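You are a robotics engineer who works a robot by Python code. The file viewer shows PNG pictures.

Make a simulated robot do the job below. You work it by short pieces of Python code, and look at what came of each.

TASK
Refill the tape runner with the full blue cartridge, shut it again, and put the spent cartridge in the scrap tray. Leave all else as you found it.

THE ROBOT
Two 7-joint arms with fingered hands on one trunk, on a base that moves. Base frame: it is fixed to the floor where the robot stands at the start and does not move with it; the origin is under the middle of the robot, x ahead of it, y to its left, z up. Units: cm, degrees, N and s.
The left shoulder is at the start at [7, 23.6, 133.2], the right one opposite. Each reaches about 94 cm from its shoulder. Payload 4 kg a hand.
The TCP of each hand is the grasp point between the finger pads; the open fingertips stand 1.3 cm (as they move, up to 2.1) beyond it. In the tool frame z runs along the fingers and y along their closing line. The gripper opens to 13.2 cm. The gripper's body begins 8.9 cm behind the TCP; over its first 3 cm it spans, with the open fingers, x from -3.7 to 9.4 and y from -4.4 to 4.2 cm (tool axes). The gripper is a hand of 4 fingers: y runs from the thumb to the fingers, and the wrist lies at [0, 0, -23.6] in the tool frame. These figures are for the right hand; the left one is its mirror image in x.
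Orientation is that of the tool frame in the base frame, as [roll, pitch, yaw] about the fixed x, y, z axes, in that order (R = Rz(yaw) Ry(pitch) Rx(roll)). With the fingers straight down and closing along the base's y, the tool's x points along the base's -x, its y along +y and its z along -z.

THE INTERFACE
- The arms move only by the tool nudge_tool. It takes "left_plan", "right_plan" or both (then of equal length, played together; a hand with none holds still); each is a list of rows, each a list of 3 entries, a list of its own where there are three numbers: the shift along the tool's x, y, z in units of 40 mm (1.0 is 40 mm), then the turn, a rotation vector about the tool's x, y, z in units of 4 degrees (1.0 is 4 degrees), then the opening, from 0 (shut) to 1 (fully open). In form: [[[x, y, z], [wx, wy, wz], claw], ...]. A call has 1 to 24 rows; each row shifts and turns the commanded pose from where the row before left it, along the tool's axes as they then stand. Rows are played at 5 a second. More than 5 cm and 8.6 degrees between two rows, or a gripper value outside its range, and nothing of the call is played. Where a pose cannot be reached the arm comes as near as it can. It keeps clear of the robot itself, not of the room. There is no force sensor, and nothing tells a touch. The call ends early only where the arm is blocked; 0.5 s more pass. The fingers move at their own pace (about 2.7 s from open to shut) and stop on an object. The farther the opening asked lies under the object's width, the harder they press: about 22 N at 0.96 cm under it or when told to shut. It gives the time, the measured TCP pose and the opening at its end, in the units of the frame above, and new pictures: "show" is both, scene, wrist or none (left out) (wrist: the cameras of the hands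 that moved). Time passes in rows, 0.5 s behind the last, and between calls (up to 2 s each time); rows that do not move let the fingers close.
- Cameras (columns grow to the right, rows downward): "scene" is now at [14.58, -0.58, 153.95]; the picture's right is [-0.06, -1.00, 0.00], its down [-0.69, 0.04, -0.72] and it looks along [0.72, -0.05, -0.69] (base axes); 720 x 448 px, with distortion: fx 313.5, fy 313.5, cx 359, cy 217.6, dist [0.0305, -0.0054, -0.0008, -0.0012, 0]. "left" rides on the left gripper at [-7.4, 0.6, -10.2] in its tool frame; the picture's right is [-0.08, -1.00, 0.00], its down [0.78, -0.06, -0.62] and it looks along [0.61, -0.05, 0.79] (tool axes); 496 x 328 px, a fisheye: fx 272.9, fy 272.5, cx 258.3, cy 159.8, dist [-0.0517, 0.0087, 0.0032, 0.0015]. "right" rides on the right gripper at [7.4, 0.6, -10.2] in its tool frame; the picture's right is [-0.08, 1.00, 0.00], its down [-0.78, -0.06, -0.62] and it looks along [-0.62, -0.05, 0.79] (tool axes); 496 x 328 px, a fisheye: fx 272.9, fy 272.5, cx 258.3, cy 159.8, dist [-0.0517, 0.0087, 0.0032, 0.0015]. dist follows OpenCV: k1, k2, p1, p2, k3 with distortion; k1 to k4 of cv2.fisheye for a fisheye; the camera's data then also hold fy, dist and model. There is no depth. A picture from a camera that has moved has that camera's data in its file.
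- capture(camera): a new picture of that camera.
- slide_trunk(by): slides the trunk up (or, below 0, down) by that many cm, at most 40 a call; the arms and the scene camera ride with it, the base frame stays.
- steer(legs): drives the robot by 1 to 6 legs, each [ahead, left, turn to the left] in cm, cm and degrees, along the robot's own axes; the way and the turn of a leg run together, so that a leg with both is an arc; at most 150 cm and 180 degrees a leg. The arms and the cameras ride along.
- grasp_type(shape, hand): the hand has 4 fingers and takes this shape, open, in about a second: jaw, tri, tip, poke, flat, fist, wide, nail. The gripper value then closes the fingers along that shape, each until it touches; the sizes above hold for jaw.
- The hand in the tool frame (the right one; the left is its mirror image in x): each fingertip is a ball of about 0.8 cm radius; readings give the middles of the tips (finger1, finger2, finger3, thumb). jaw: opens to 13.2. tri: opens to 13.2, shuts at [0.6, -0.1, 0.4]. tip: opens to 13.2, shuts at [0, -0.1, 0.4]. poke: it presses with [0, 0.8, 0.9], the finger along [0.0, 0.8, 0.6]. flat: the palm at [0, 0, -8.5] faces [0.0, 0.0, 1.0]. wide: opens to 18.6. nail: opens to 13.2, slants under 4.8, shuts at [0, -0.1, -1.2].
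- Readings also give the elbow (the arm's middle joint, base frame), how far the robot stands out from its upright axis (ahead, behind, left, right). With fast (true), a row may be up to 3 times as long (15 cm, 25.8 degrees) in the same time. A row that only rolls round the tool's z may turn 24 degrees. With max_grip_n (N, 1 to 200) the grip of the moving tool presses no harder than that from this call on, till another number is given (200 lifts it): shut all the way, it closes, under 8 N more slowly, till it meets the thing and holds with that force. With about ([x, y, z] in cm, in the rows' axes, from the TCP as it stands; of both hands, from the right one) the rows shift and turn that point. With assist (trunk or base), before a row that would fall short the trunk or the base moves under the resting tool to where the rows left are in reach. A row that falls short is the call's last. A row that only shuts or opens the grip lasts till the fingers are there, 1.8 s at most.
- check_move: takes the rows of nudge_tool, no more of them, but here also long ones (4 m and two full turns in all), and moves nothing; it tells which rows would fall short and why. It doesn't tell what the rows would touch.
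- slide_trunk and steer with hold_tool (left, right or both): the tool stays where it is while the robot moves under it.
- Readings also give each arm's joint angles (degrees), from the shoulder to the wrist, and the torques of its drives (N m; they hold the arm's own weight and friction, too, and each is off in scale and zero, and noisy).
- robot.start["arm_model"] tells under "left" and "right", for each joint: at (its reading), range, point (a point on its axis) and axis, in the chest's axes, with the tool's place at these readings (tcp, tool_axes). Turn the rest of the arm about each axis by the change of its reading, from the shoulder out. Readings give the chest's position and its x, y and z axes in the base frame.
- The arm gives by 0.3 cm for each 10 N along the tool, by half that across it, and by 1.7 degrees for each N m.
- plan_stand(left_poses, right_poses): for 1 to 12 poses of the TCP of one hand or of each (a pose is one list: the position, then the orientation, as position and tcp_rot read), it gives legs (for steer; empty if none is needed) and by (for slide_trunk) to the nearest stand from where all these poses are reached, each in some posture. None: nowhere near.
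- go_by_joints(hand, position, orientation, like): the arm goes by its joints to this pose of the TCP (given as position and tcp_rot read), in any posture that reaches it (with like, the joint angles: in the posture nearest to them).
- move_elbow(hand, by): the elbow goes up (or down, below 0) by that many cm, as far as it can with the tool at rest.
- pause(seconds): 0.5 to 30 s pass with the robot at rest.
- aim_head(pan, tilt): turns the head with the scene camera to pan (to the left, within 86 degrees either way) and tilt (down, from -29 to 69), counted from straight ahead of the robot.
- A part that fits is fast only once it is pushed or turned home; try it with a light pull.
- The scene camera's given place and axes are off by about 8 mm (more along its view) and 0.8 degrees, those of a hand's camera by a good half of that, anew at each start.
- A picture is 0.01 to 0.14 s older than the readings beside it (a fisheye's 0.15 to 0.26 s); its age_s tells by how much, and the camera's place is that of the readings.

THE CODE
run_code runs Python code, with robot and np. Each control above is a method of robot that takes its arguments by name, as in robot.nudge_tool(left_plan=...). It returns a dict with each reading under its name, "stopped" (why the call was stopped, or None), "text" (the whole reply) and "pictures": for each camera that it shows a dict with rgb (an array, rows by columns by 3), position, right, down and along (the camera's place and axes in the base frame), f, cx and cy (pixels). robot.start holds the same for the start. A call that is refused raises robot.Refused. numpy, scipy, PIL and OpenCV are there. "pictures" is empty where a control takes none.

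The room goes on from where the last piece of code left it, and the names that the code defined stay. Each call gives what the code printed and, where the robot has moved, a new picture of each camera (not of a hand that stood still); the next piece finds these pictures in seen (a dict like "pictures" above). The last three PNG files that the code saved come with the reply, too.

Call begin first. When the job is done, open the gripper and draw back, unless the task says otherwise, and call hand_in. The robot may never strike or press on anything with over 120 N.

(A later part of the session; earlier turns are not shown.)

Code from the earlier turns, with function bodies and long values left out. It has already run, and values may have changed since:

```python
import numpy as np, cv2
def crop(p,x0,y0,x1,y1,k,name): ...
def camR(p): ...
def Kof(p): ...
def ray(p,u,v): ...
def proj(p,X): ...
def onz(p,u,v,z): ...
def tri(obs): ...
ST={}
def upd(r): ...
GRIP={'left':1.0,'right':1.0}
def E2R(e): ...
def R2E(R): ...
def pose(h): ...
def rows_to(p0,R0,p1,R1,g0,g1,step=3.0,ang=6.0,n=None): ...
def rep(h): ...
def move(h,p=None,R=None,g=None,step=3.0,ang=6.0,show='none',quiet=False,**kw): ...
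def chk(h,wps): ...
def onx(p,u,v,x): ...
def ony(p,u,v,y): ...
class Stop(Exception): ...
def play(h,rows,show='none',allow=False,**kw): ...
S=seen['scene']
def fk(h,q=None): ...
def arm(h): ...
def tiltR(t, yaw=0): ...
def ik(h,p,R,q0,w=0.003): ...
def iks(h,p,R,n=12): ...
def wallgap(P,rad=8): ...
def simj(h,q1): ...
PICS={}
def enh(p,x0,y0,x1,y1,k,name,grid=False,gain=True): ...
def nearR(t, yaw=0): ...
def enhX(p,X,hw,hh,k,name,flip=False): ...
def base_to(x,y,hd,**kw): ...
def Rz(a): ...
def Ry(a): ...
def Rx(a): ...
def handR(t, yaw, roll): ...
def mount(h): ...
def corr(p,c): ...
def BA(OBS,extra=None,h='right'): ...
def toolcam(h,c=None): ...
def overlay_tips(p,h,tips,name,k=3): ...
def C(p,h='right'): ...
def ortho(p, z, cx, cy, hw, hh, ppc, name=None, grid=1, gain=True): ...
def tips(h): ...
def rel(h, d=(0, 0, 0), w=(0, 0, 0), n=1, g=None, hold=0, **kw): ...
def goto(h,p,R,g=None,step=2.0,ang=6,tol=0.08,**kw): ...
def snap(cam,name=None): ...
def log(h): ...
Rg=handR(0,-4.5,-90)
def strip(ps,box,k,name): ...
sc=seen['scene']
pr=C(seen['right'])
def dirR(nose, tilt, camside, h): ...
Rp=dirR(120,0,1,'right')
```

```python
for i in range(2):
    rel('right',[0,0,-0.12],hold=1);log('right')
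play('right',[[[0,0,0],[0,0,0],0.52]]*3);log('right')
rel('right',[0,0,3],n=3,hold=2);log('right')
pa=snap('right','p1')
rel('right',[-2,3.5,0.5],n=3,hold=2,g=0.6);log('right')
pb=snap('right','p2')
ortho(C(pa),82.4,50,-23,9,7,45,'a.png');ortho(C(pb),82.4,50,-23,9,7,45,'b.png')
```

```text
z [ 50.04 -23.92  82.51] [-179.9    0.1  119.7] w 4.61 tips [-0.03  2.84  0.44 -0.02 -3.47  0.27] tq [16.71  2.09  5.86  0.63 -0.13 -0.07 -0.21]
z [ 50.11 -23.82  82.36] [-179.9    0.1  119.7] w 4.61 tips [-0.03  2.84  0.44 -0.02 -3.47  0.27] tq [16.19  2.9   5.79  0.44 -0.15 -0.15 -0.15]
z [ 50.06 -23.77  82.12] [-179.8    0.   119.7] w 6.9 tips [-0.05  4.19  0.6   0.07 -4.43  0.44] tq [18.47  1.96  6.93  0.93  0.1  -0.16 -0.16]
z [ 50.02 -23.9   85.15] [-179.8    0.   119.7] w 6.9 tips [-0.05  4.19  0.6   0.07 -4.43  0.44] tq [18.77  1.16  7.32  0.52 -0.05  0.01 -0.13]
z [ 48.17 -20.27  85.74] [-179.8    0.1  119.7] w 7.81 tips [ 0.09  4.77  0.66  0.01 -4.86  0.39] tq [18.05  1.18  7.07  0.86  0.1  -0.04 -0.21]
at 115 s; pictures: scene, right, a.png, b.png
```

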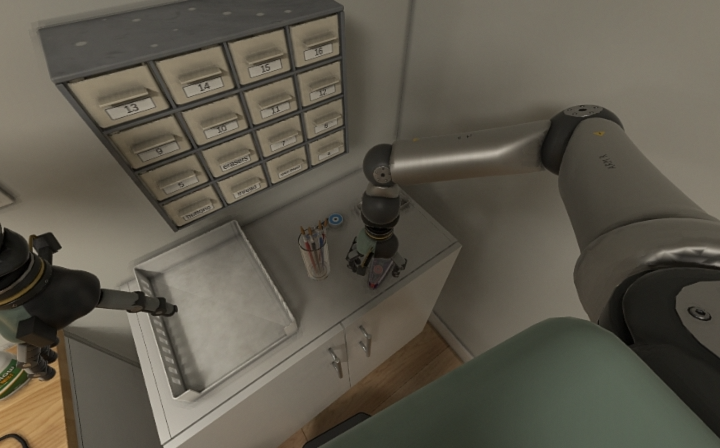

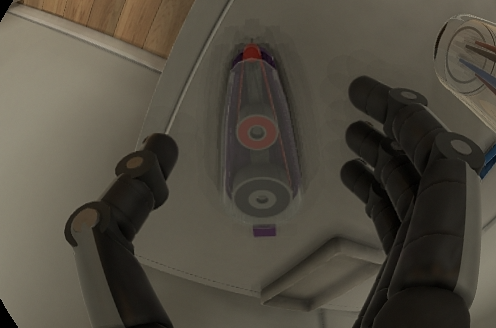

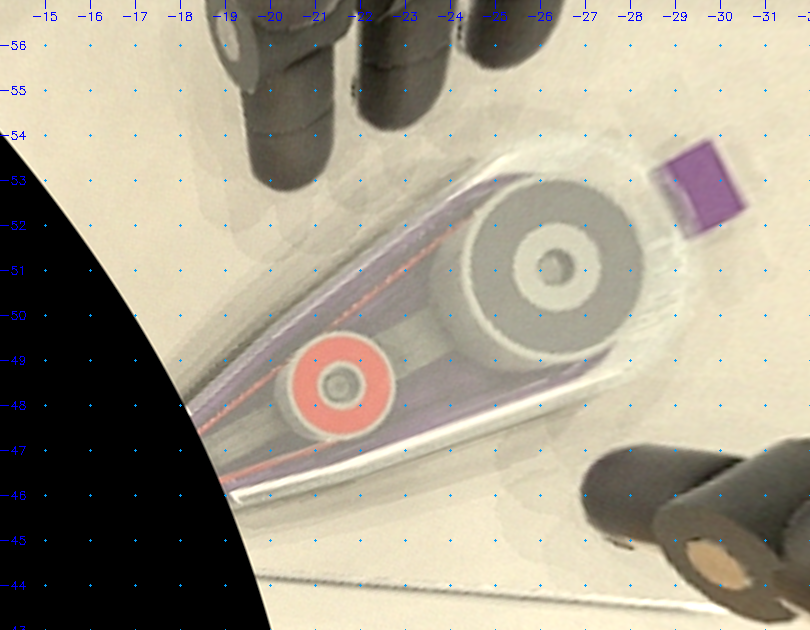

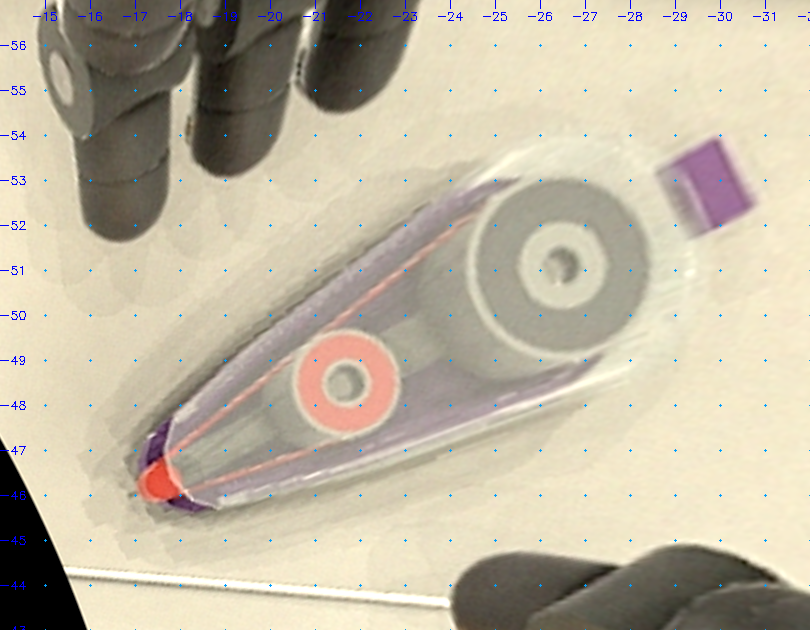

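```python
H=np.array([51.08,-26.42,0]);NOSE=118.7
def nvec(a): return np.array([np.cos(np.radians(a)),np.sin(np.radians(a)),0])
def at(s_,l,z): return H+s_*nvec(NOSE)+l*nvec(NOSE-90)+np.array([0,0,z])
move('right',[48.2,-20.3,89],Rp,g=0.4)
move('right',[51,-31,91],Rp,g=0.4);arm('right')
play('right',[[[0,0,0],[0,0,15/4],0.4]]*0+[[[0,0,0],[0,0,-15/4],0.4]]*12);rep('right');arm('right')
move('left',[40,16,108],None,g=0.5);arm('left')
play('left',[[[0,0,0],[0,0,-133/12/4],0.5]]*12);rep('left');arm('left')
RL=dirR(NOSE,30,1,'left')
chk('left',[([40,0,104],dirR(NOSE,20,1,'left')),(at(8,0,92),RL),(at(2.5,0,81.4),RL)])
```

```text
right pos [ 47.91 -20.49  89.01] rot [179.8  -0.3 120.3] w 5.48 stop None t 116.3
right pos [ 51.18 -31.32  90.9 ] rot [-180.     0.1  119.9] w 5.28 stop None t 117.7
right q [84.9, 54.5, -102.8, 96.4, -73.4, -5.0, 87.3] elbow [ 25.91 -41.67 130.73] j5 [ 50.95 -31.64 122.53] j6 [ 50.65 -31.06 114.7 ] wall gap 5.8
right pos [ 51.21 -31.15  91.07] rot [-179.9    0.1  -60. ] w 5.28 stop None t 120.6
right q [100.0, 50.8, -125.2, 98.8, -61.7, 2.0, -87.8] elbow [ 27.68 -40.97 135.61] j5 [ 50.58 -30.91 122.61] j6 [ 50.78 -31.14 114.76] wall gap 6.6
left pos [ 44.43  18.11 107.92] rot [-179.9   -0.2  165.6] w 6.32 stop None t 122.7
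left q [106.4, 34.3, -91.6, 144.4, -83.4, 14.0, -69.3] elbow [ 55.15  44.27 141.71] j5 [ 42.24  19.31 139.3 ] j6 [ 43.81  18.23 131.69] wall gap 93.7
left pos [ 44.37  18.27 108.  ] rot [179.8   0.3 -61.3] w 6.57 stop None t 125.6
left q [112.1, 34.1, -97.8, 144.3, -77.8, 14.6, 63.6] elbow [ 54.33  44.42 144.24] j5 [ 42.34  19.38 139.28] j6 [ 43.94  18.27 131.69] wall gap 93.8
every row is in reach
left fingertips at the last pose, as now bent (base frame): [[45.2, -24.7, 79.9], [46.1, -26.5, 81.1], [47.1, -28.2, 82.2], [53.5, -22.4, 81.2]]
at 126 s; pictures: scene, right, left
```

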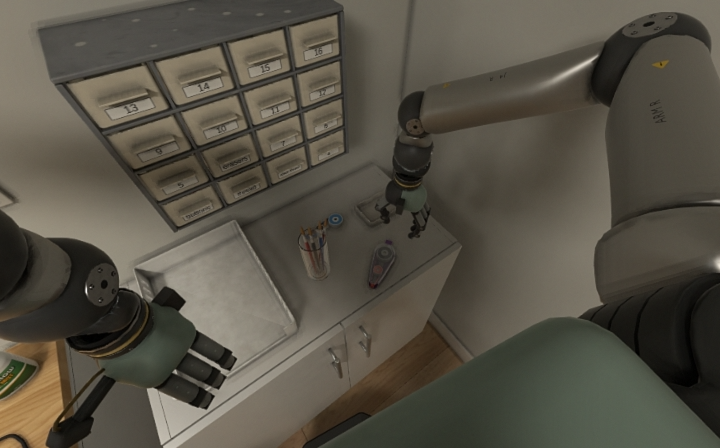

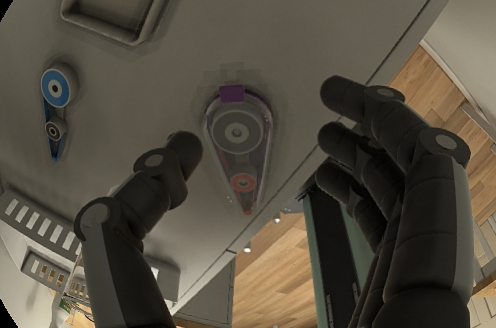

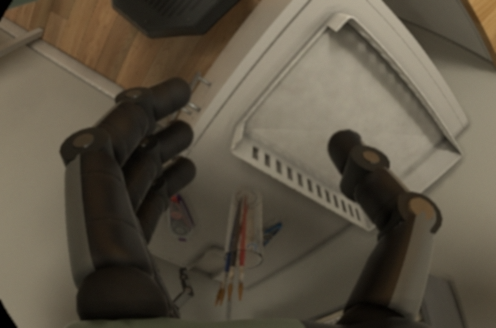

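```python
upd(robot.grasp_type(shape='tip',hand='left'));GRIP['left']=1.0
play('left',[[[0,0,0],[0,0,0],0.5]]*2)
move('left',[43,3,104],dirR(NOSE,18,1,'left'));arm('left')
move('left',[42,-14,96],RL);arm('left')
goto('left',at(6,0,87),RL);arm('left');print(tips('left'))
pl=snap('left','l1');pr=snap('right','q1')
enh(pl,100,40,420,280,3,'a.png',True)
```

```text
left pos [ 42.85   2.73 104.1 ] rot [-179.8  -18.3  -61.3] w 6.61 stop None t 131.3
left q [108.8, 11.9, -103.4, 137.0, -66.5, -12.1, 76.9] elbow [ 55.53  30.93 143.67] j5 [ 38.52  10.37 134.53] j6 [ 38.67   9.44 126.75] wall gap 80.4
left pos [ 42.13 -13.81  96.04] rot [179.8 -29.8 -61.4] w 6.61 stop None t 133.3
left q [95.1, -9.6, -111.5, 110.4, -56.6, -31.1, 68.3] elbow [ 52.96  18.15 135.45] j5 [ 37.26  -2.53 124.44] j6 [ 35.99  -3.32 116.74] wall gap 67.4
left pos [ 48.13 -21.25  87.01] rot [-179.9  -30.1  -61.4] w 6.61 stop None t 136.9
left q [80.9, -13.8, -115.5, 82.2, -44.2, -28.1, 43.4] elbow [ 51.3   16.16 126.78] j5 [ 43.9   -8.36 114.97] j6 [ 42.19 -10.77 107.71] wall gap 65.4
[[ 37.94 -23.84  86.83]
 [ 44.68 -23.46  86.54]
 [ 39.76 -27.44  89.2 ]
 [ 52.03 -19.36  86.62]]
at 137 s; pictures: scene, left, a.png
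```

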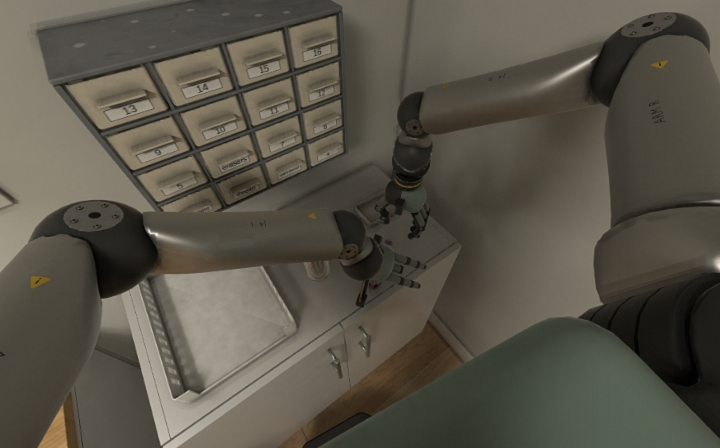

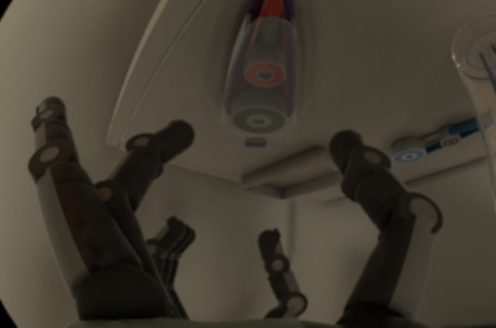

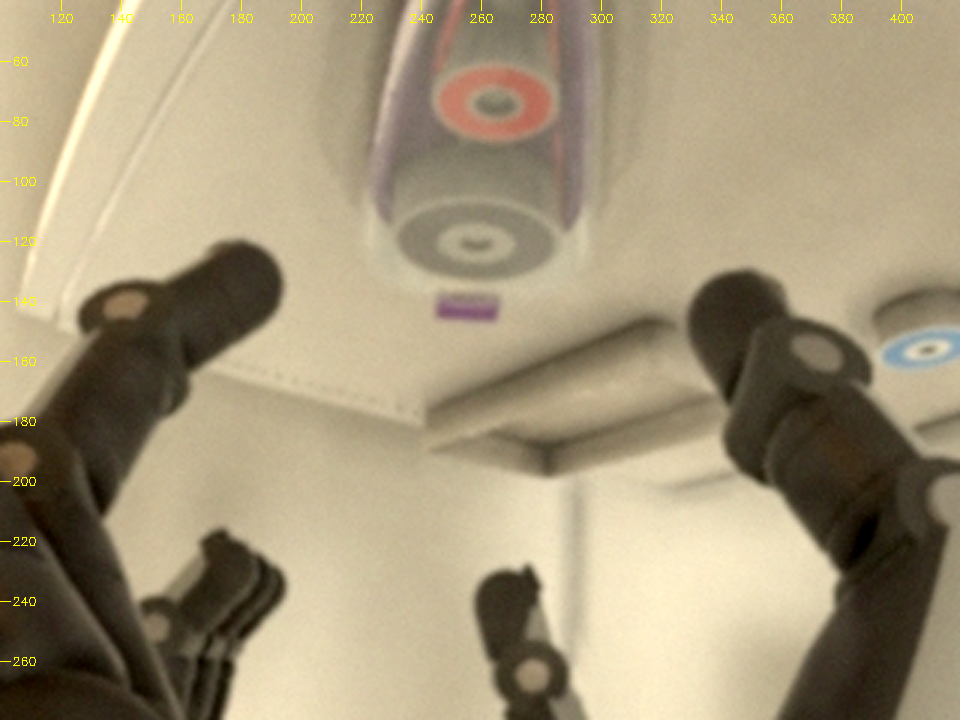

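```python
move('left',at(2.8,0,85),RL,step=1.5)
goto('left',at(2.8,0,82.2),RL,step=1.0);print(tips('left'));log('left')
for i in range(6):
    rel('left',[0,0,-0.15],hold=1);log('left')
print(tips('left'))
pl=snap('left','l2');pr=snap('right','q2')
enh(pl,130,30,400,230,4,'a.png',True);enhX(C(pr),at(2,0,81),110,90,5,'b.png')
```

```text
left pos [ 49.71 -24.03  85.03] rot [-179.9  -30.1  -61.4] w 6.61 stop None t 138.0
left pos [ 49.75 -23.84  82.17] rot [-179.9  -30.   -60.9] w 6.61 stop None t 139.6
[[ 39.58 -26.52  82.  ]
 [ 46.31 -26.08  81.7 ]
 [ 41.43 -30.1   84.36]
 [ 53.64 -21.92  81.78]]
z [ 49.75 -23.84  82.17] [-179.9  -30.   -60.9] w 6.61 tips [ 0.01  4.09  0.54 -0.01 -4.33  0.45] tq [17.78 -6.27  7.66  1.51  0.79  0.02  0.22]
z [ 49.76 -23.85  81.86] [-179.9  -29.9  -60.9] w 6.61 tips [ 0.01  4.09  0.54 -0.01 -4.33  0.45] tq [17.6  -6.08  7.16  1.66  0.93  0.03  0.27]
z [ 49.8  -23.86  81.67] [-179.9  -29.9  -60.9] w 6.61 tips [ 0.01  4.09  0.54 -0.01 -4.33  0.45] tq [17.66 -6.05  7.33  1.45  0.94  0.11  0.29]
z [ 49.91 -23.93  81.6 ] [-179.9  -29.9  -60.9] w 6.61 tips [ 0.01  4.09  0.54 -0.01 -4.33  0.45] tq [17.58 -6.34  7.4   1.55  0.96  0.07  0.25]
z [ 50.02 -23.98  81.4 ] [-179.8  -30.1  -60.8] w 6.61 tips [ 0.01  4.09  0.54 -0.01 -4.33  0.45] tq [17.54 -6.12  7.21  1.41  0.92  0.06  0.26]
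z [ 49.82 -23.93  81.42] [180.  -30.1 -60.8] w 6.58 tips [ 0.01  4.09  0.54 -0.01 -4.33  0.45] tq [15.4  -5.54  6.11  1.76  0.28  0.43  0.36]
z [ 49.83 -23.92  81.42] [180.  -30.2 -60.7] w 6.58 tips [ 0.01  4.09  0.54  0.07 -4.31  0.28] tq [14.05 -4.82  5.15  2.48 -0.01  0.8   0.16]
[[ 39.67 -26.63  81.25]
 [ 46.4  -26.17  80.96]
 [ 41.53 -30.2   83.63]
 [ 53.69 -21.99  81.21]]
b.png origin 129 50 k 5
at 143 s; pictures: scene, left, a.png, b.png
```

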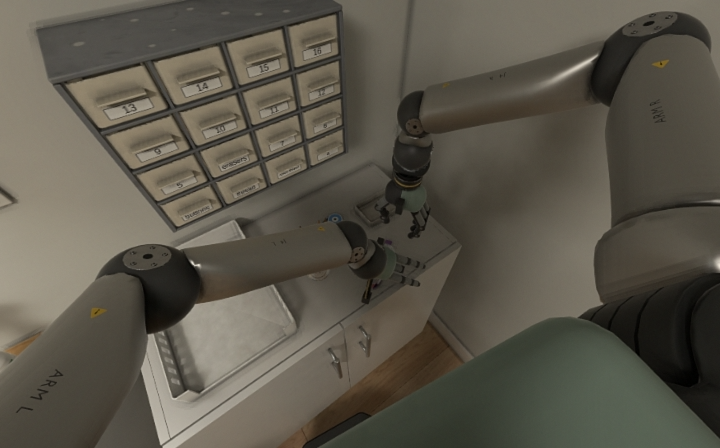

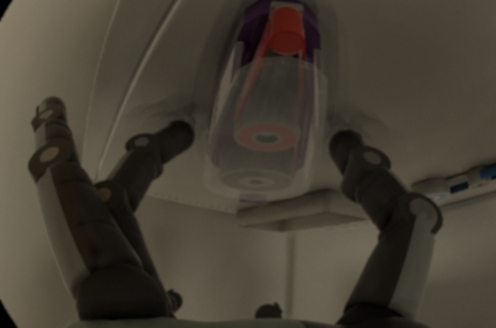

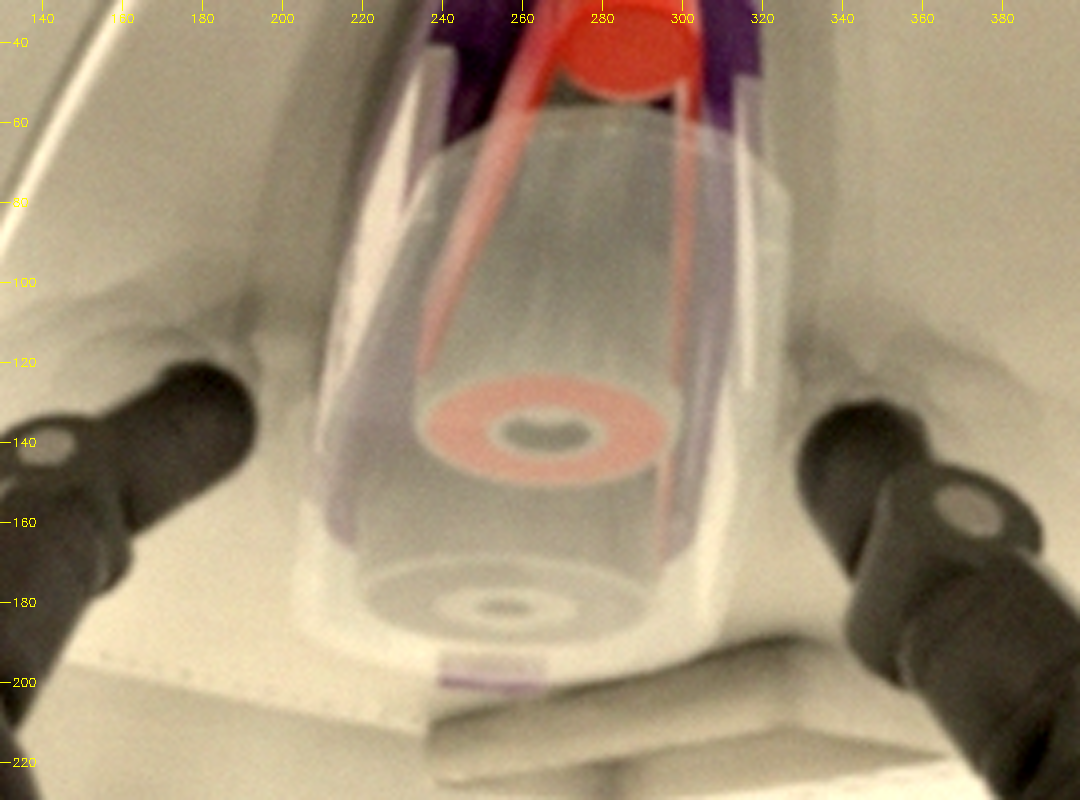

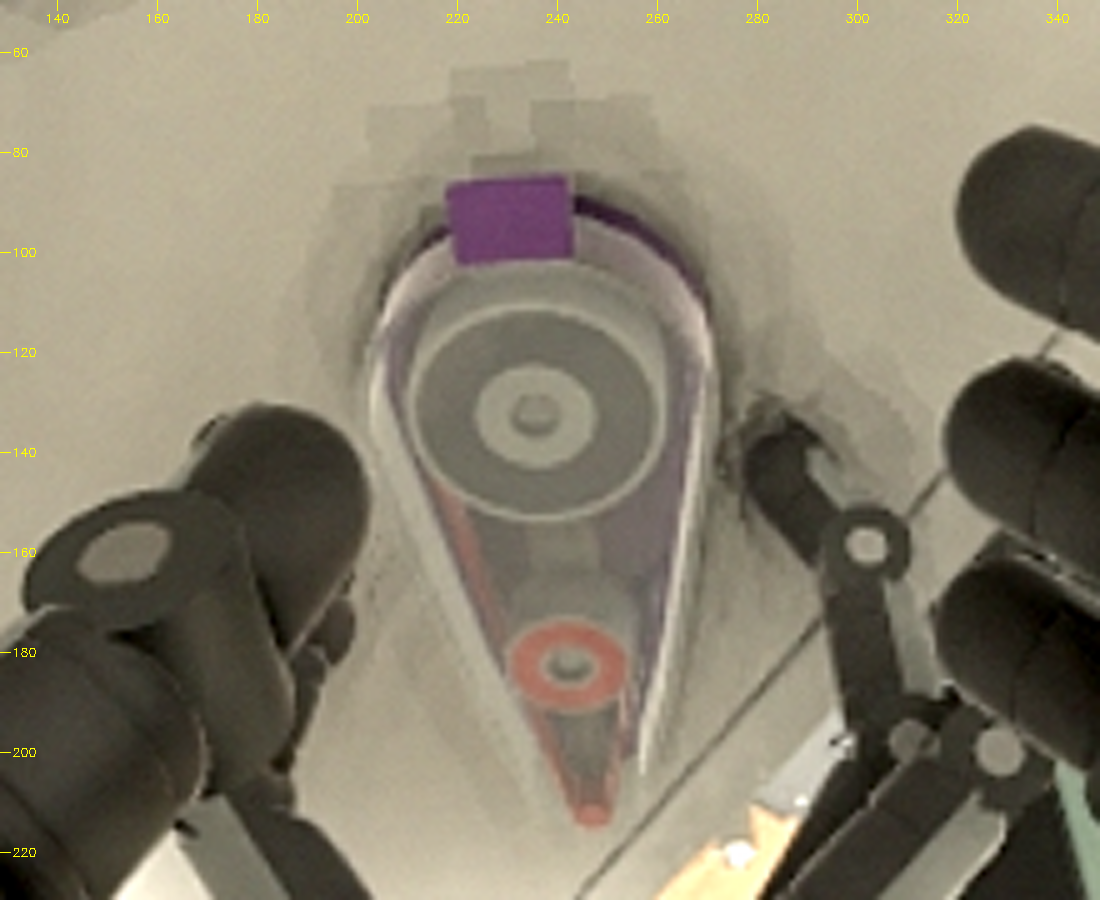

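```python
rel('left',[0.05,0.03,0.1],hold=1);log('left')
play('left',[[[0,0,0],[0,0,0],0.0]]*3,max_grip_n=20);log('left');print(tips('left'))
upd(robot.pause(seconds=1));log('left');print(tips('left'))
pl=snap('left','l3')
enh(pl,130,30,400,230,4,'a.png',True)
upd(robot.grasp_type(shape='tip',hand='right'));GRIP['right']=1.0
play('right',[[[0,0,0],[0,0,0],0.3]]*3)
RR=dirR(NOSE,-8,-1,'right')
chk('right',[(at(-4.5,0,88),RR),(at(-3.7,0,82.8),RR)])
pr=snap('right','q3');enhX(C(pr),at(2,0,81),110,90,5,'b.png')
```

```text
z [ 49.95 -23.83  81.38] [179.9 -30.2 -60.7] w 6.58 tips [-0.02  4.13  0.45 -0.02 -4.13  0.27] tq [15.22 -5.86  5.16  2.01 -0.09  0.58  0.31]
z [ 49.9  -23.82  81.4 ] [-179.7  -30.1  -60.9] w 5.44 tips [ 0.    3.44  0.47  0.04 -3.74  0.37] tq [14.5  -5.93  5.11  1.68  0.1   0.72  0.32]
[[ 39.73 -26.52  81.19]
 [ 47.02 -25.71  80.98]
 [ 41.59 -30.1   83.56]
 [ 53.27 -22.18  81.12]]
z [ 49.89 -23.9   81.49] [-179.5  -30.1  -60.9] w 4.57 tips [-0.03  2.92  0.53  0.   -3.39  0.48] tq [13.8  -7.39  5.59  2.37  0.42  1.11  0.41]
[[ 40.02 -26.62  81.04]
 [ 47.47 -25.54  80.99]
 [ 41.95 -30.07  83.31]
 [ 52.97 -22.45  81.1 ]]
every row is in reach
right fingertips at the last pose, as now bent (base frame): [[45.2, -36.5, 83.4], [50.3, -30.9, 82.2], [42.9, -32.6, 84.2], [55.4, -28.1, 82.3]]
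b.png origin 129 50 k 5
at 149 s; pictures: scene, right, left, a.png, b.png
```

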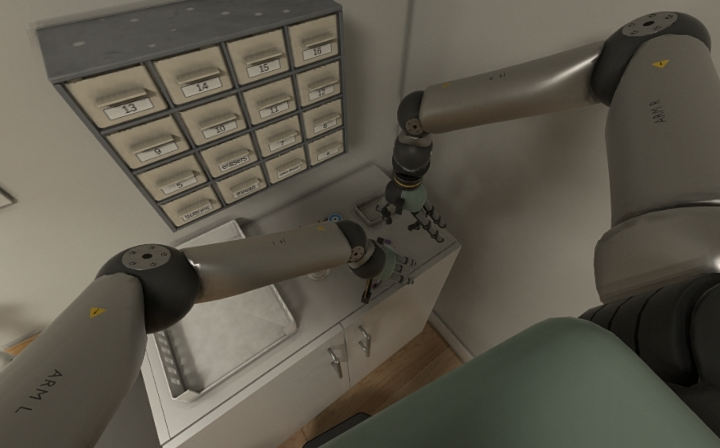

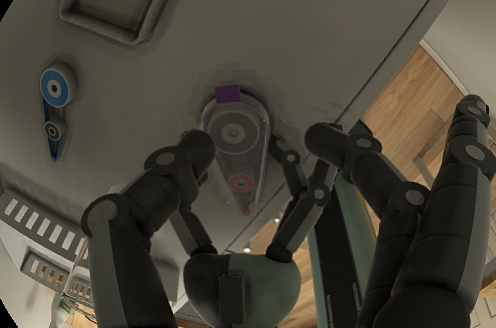

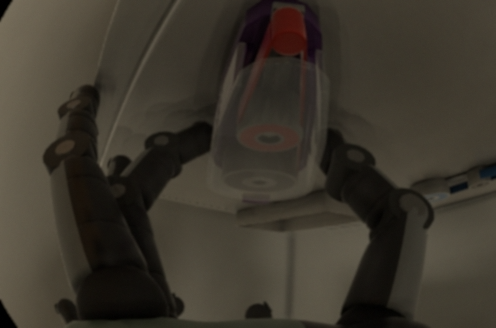

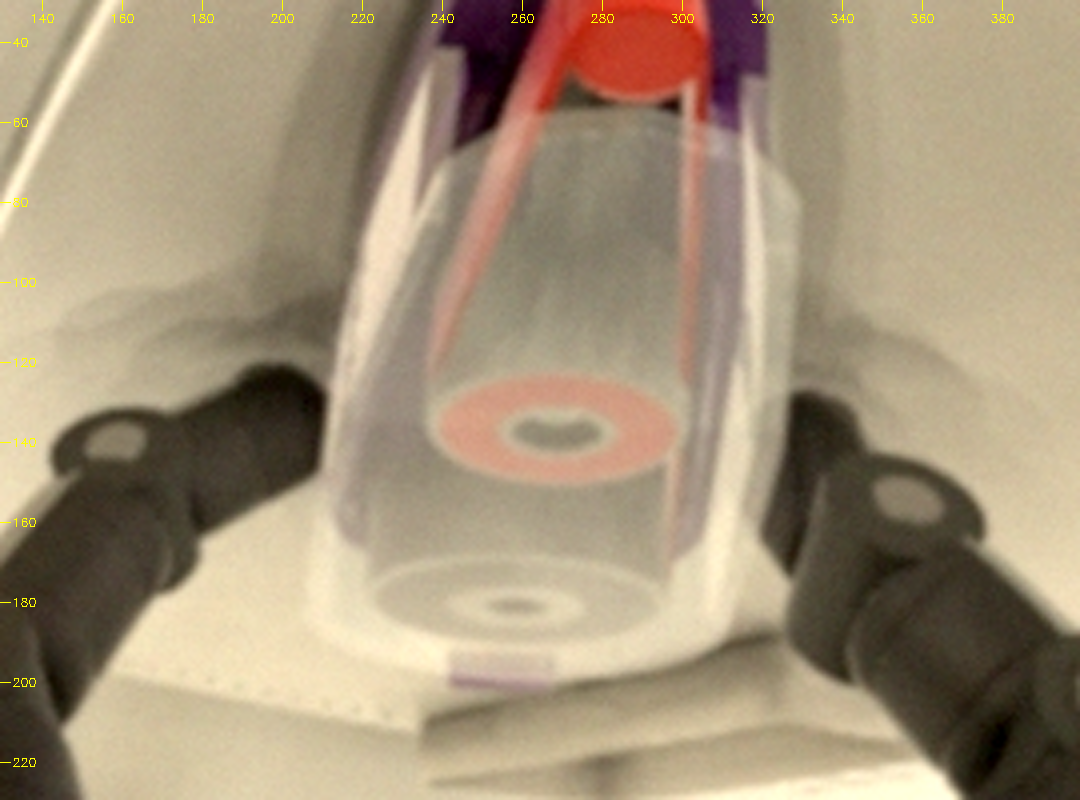

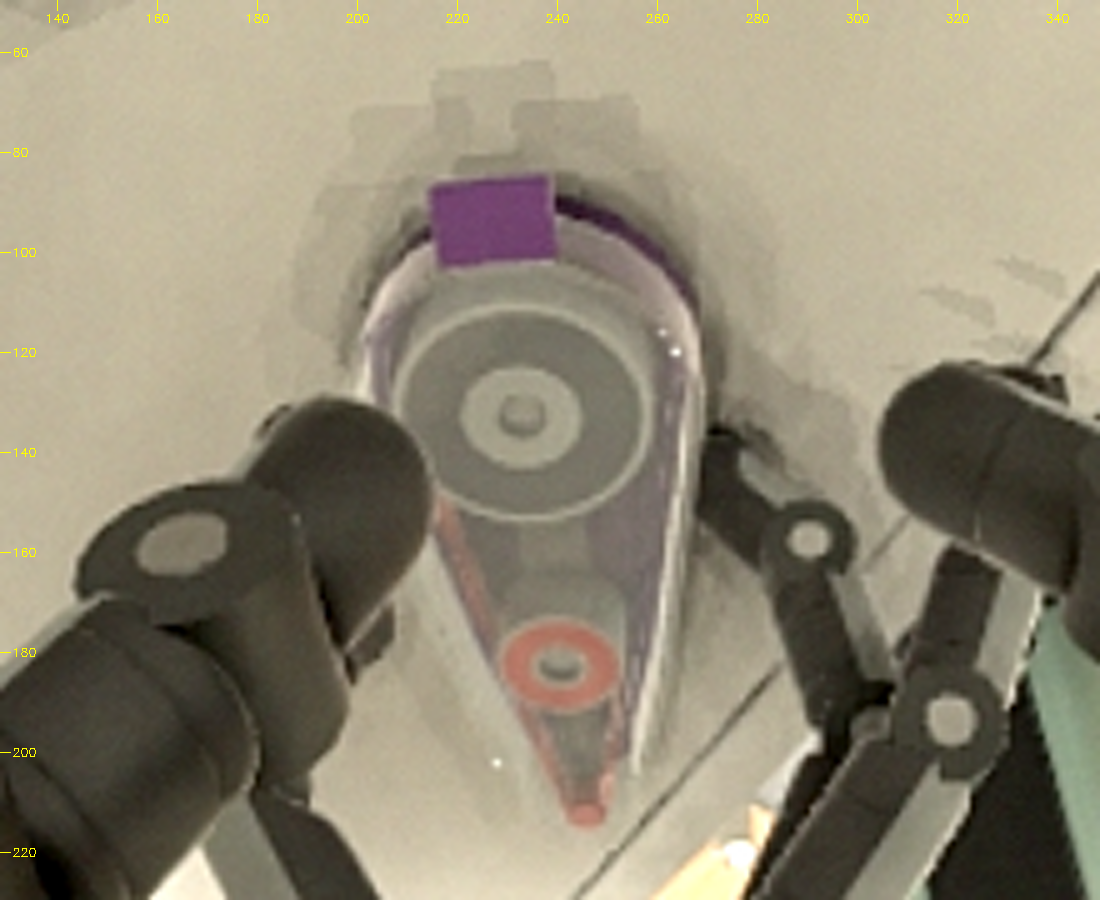

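```python
print(ST['left_fingertips'],ST['left_gripper_width'])
pc=C(pr)
def px(X,Y,x0,y0,k): return (x0+X/k-0.5,y0+Y/k-0.5)
T=[onz(pc,*px(X,Y,129,50,5),82.62) for X,Y in [(429,185),(550,174),(557,256),(438,268)]];print(np.array(T),np.mean(T,0))
hb=onz(pc,*px(521,416,129,50,5),82.4);hs=onz(pc,*px(559,665,129,50,5),82.4);print(hb,hs,np.degrees(np.arctan2(*(hs-hb)[1::-1])))
tabc=np.mean(T,0)
def tcp_for(mid,R,off=(0,-0.14,0.43)): return np.array(mid)-R@np.array(off)
tgt=tabc-0.15*nvec(NOSE);tgt[2]=82.35
move('right',tcp_for(tgt+[0.5,-1,5],RR),RR,g=0.25,step=1.5);arm('right')
goto('right',tcp_for(tgt+[0,0,2],RR),RR,step=1.0);print(tips('right'));log('right');log('left')
pr=snap('right','q4');enhX(C(pr),tabc,110,90,5,'b.png')
```

```text
[[-2.3, 8.69, -0.1], [-0.03, 2.92, 0.53], [2.32, 7.8, 0.27], [0.03, -3.35, 0.32]] 4.52
[[ 53.94 -29.36  82.62]
 [ 52.41 -30.22  82.62]
 [ 51.8  -29.06  82.62]
 [ 53.33 -28.15  82.62]] [ 52.87 -29.2   82.62]
[ 51.18 -26.11  82.4 ] [ 48.54 -21.39  82.4 ] 119.23017441327659
right pos [ 53.6  -30.3   87.64] rot [179.8   7.9 -61.1] w 3.23 stop None t 150.3
right q [94.8, 44.4, -125.6, 85.3, -58.4, 13.6, -91.8] elbow [ 30.94 -38.96 133.49] j5 [ 54.25 -32.27 119.12] j6 [ 54.58 -33.01 111.3 ] wall gap 8.8
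right pos [ 52.91 -29.45  84.91] rot [179.8   8.  -61.2] w 3.15 stop None t 153.8
[[ 45.02 -36.56  85.84]
 [ 50.78 -30.49  84.51]
 [ 43.11 -32.36  86.21]
 [ 55.31 -28.05  84.44]]
z [ 52.91 -29.45  84.91] [179.8   8.  -61.2] w 3.15 tips [-0.06  2.36  0.42  0.   -2.78  0.46] tq [19.7  -1.06  6.12 -1.33  0.11  0.09 -0.19]
z [ 49.76 -23.9   81.49] [179.7 -30.  -60.6] w 4.52 tips [-0.03  2.92  0.53  0.03 -3.35  0.32] tq [14.89 -4.98  4.95  1.39  0.03  0.28  0.25]
b.png origin 146 32 k 5
at 154 s; pictures: scene, right, b.png
```

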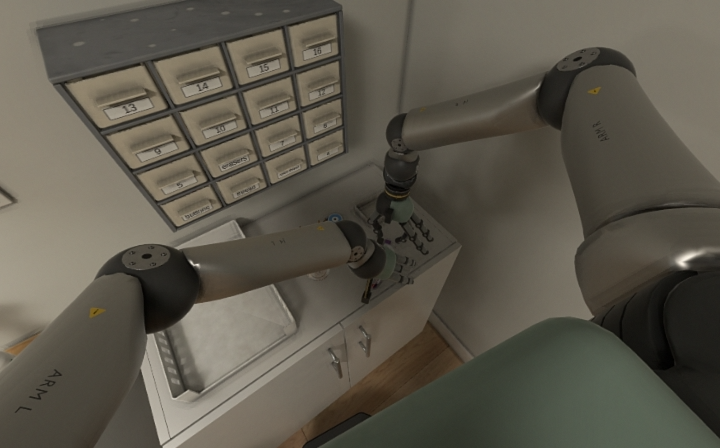

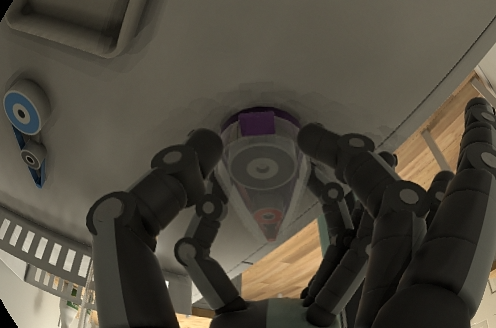

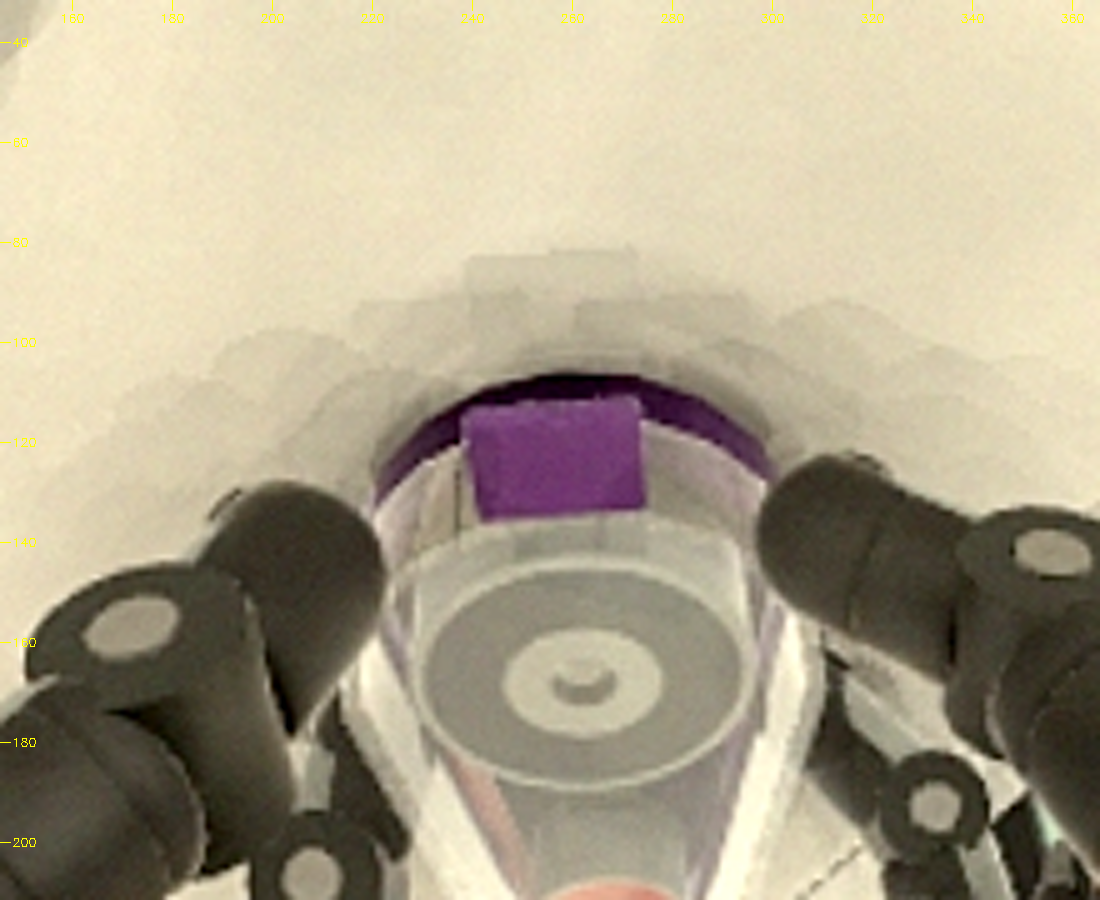

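```python
p4=C(pr)
print(tri([(pc,*px(557,256,129,50,5)),(p4,*px(647,508,146,32,5))]),tri([(pc,*px(438,268,129,50,5)),(p4,*px(481,522,146,32,5))]),tri([(pc,*px(521,416,129,50,5)),(p4,*px(583,682,146,32,5))]))
print(onz(p4,*px(647,508,146,32,5),82.62),onz(p4,*px(481,522,146,32,5),82.62))
rel('right',[0,0,-1.2],n=2,hold=1);log('right')
rel('right',[0,0,-0.95],n=2,hold=1);log('right');print(tips('right'))
pa=snap('right','q5')
play('right',[[[0,0,0],[0,0,0],0.06]]*3,max_grip_n=15);log('right')
upd(robot.pause(seconds=1));log('right');print(tips('right'));log('left')
pb=snap('right','q6');strip([pa,pb],(170,70,350,220),4,'a.png')
```

```text
(array([ 51.86, -29.24,  83.04]), [0.01, 0.01]) (array([ 53.35, -28.38,  83.05]), [0.01, 0.01]) (array([ 51.24, -26.34,  82.78]), [0.01, 0.01])
[ 51.69 -28.92  82.62] [ 53.22 -28.04  82.62]
z [ 52.74 -29.56  83.63] [179.8   8.  -61.2] w 3.15 tips [-0.06  2.36  0.42  0.   -2.78  0.46] tq [20.53 -0.62  5.99 -0.81  0.13 -0.06 -0.12]
z [ 52.91 -29.59  82.75] [179.7   8.  -61.2] w 3.15 tips [-0.06  2.36  0.42  0.   -2.78  0.46] tq [20.05 -0.64  6.08 -1.05 -0.15  0.11 -0.23]
[[ 45.03 -36.7   83.69]
 [ 50.78 -30.63  82.35]
 [ 43.12 -32.5   84.07]
 [ 55.31 -28.19  82.28]]
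z [ 52.91 -29.5   82.6 ] [179.8   8.1 -61.2] w 1.61 tips [ 0.01  1.24  0.36  0.05 -1.65  0.39] tq [21.37  0.61  6.26 -1.22 -0.37 -0.09 -0.14]
z [ 52.92 -29.5   82.6 ] [179.8   8.1 -61.2] w 1.61 tips [ 0.01  1.24  0.36  0.05 -1.65  0.39] tq [21.62  0.31  6.07 -1.16 -0.37 -0.07 -0.15]
[[ 47.16 -35.23  81.91]
 [ 51.81 -30.06  82.25]
 [ 44.91 -31.23  82.53]
 [ 54.36 -28.7   82.2 ]]
z [ 49.74 -23.98  81.6 ] [179.4 -29.8 -60.9] w 4.52 tips [-0.03  2.92  0.53 -0.06 -3.23  0.26] tq [15.53 -3.5   4.49  0.61 -0.22 -0.09  0.27]
at 159 s; pictures: scene, right, a.png
```

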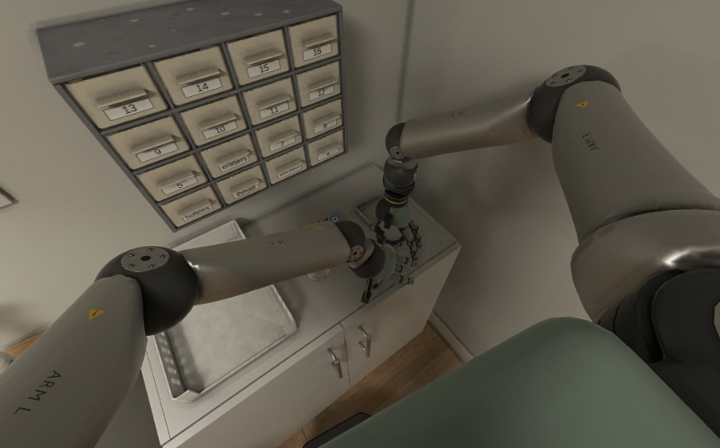

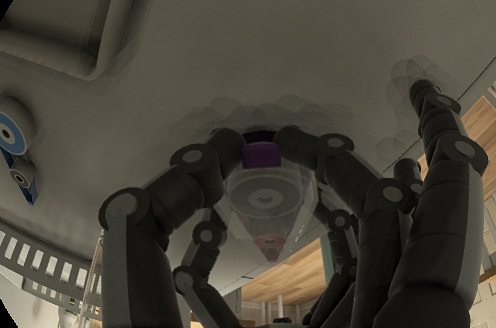

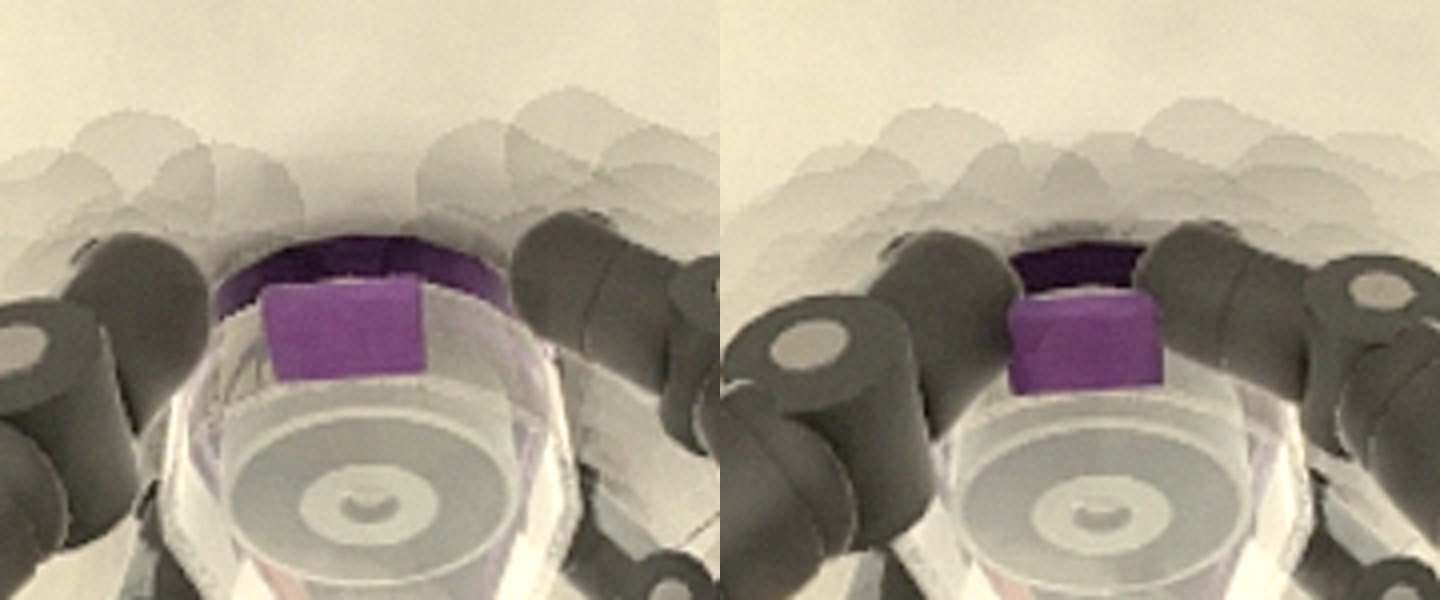

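```python
ps=[pb];pls=[snap('left')]
for i in range(3):
    rel('right',[0,0,0.25],hold=1);log('right');log('left');ps.append(snap('right'));pls.append(snap('left'))
strip(ps,(200,100,330,280),2.8,'a.png');strip(pls,(190,0,350,220),2.3,'b.png')
```

```text
z [ 52.96 -29.49  82.8 ] [179.8   8.1 -61.2] w 1.6 tips [ 0.    1.39  0.41  0.05 -1.65  0.39] tq [22.33  0.34  6.61 -0.97 -0.36 -0.02 -0.17]
z [ 49.73 -23.98  81.62] [179.4 -29.9 -60.9] w 4.52 tips [-0.03  2.92  0.53 -0.06 -3.23  0.26] tq [15.76 -3.07  4.38  0.89 -0.26  0.05  0.2 ]
z [ 52.74 -29.47  83.14] [179.7   8.1 -61.2] w 1.58 tips [-0.02  1.33  0.39  0.05 -1.65  0.39] tq [22.86  0.25  6.83 -0.81 -0.27  0.09 -0.16]
z [ 49.8  -24.01  81.7 ] [179.4 -29.9 -60.9] w 4.52 tips [-0.03  2.92  0.53 -0.06 -3.23  0.26] tq [14.94 -3.64  4.01  1.12 -0.46  0.09  0.27]
z [ 52.75 -29.5   83.35] [179.7   8.1 -61.2] w 1.57 tips [-0.02  1.33  0.39  0.03 -1.75  0.26] tq [23.26  0.1   7.44 -1.1  -0.35  0.23 -0.16]
z [ 49.75 -23.97  81.78] [179.6 -30.  -60.9] w 4.52 tips [-0.03  2.92  0.53 -0.06 -3.23  0.26] tq [14.19 -3.22  3.47  0.84 -0.55  0.21  0.32]
at 161 s; pictures: scene, right, a.png, b.png
```

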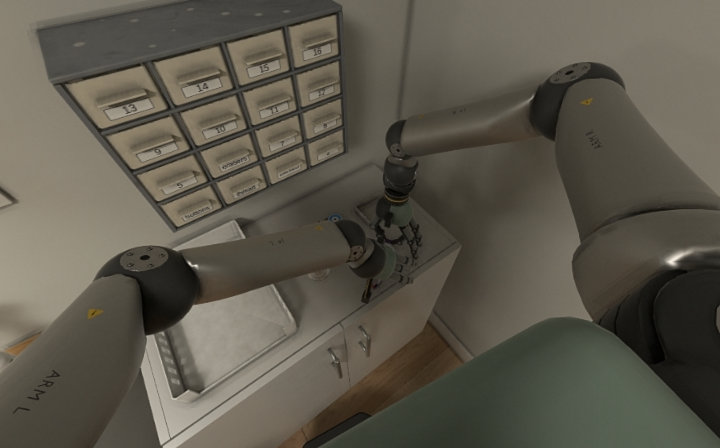

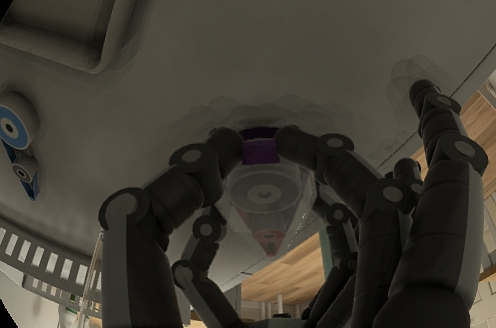

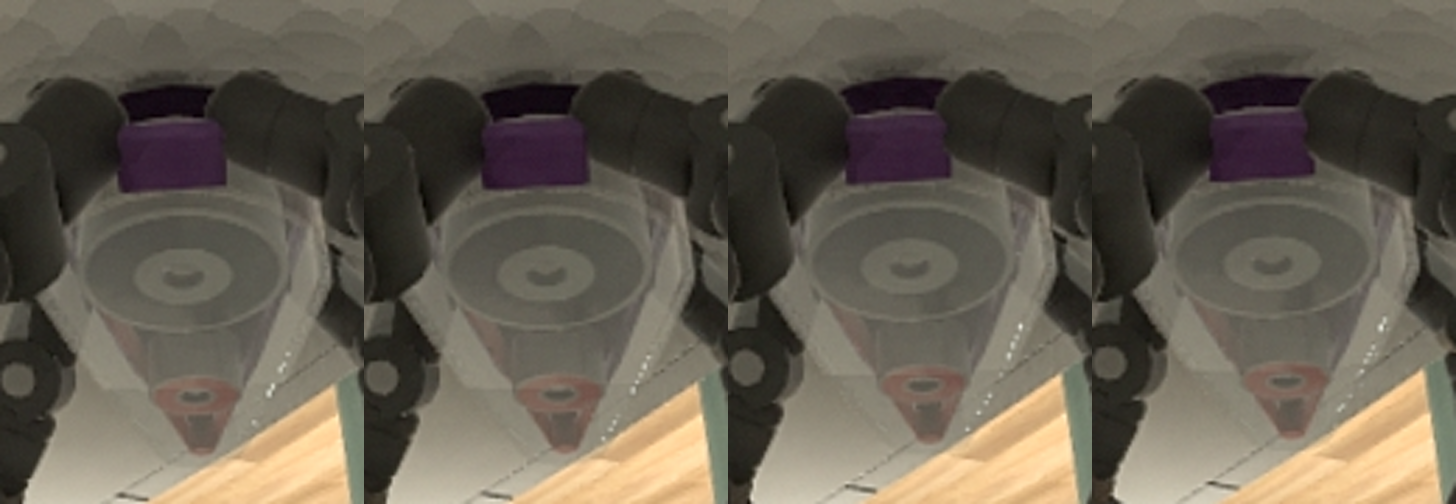

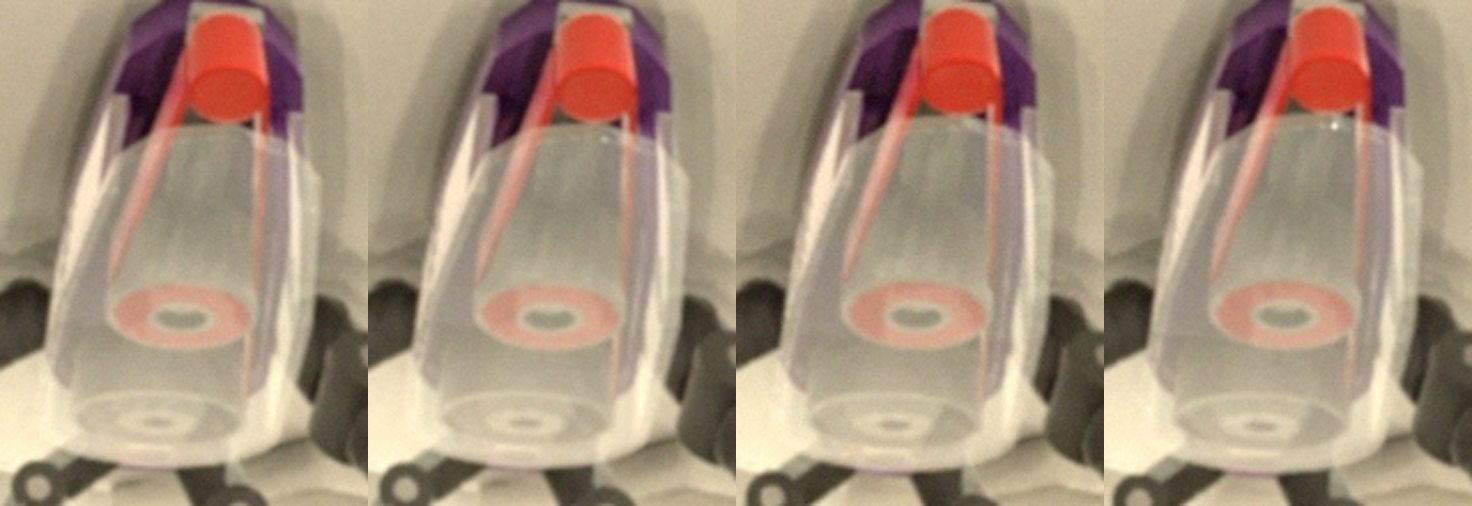

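```python
ps=[snap('right')];pls=[snap('left')]
for i in range(3):
    rel('left',[0,0,-0.2]);rel('right',[0,0,0.15],hold=1);log('right');log('left');ps.append(snap('right'));pls.append(snap('left'))
strip(ps,(200,100,330,280),2.8,'a.png');strip(pls,(190,0,350,220),2.3,'b.png')
```

```text
z [ 52.76 -29.52  83.5 ] [179.7   8.1 -61.2] w 1.57 tips [-0.02  1.33  0.39  0.03 -1.75  0.26] tq [23.85  0.38  7.81 -0.51 -0.24  0.29 -0.19]
z [ 49.76 -23.96  81.75] [179.4 -30.1 -60.8] w 4.52 tips [-0.03  2.92  0.53 -0.06 -3.23  0.26] tq [12.52 -2.72  2.01  1.33 -1.03  0.53  0.27]
z [ 52.93 -29.39  83.47] [179.7   8.  -61.2] w 1.52 tips [ 0.04  1.43  0.37  0.01 -1.56  0.31] tq [24.71 -0.16  8.16 -0.44 -0.18  0.57 -0.15]
z [ 49.78 -23.97  81.76] [179.4 -30.1 -60.8] w 4.52 tips [ 0.05  2.96  0.37 -0.06 -3.23  0.26] tq [11.95 -2.78  2.03  0.05 -0.82  0.45  0.25]
z [ 52.84 -29.52  83.88] [179.8   8.1 -61.2] w 0.81 tips [ 0.06  1.18  0.53 -0.04 -1.24  0.34] tq [19.75 -0.08  5.8  -0.76 -0.12 -0.04 -0.17]
z [ 49.95 -23.91  81.48] [179.1 -29.9 -60.6] w 4.48 tips [ 0.01  2.9   0.49 -0.06 -3.23  0.26] tq [10.86 -3.88  1.73  1.08 -0.97  0.81  0.13]
at 165 s; pictures: scene, right, a.png, b.png
```

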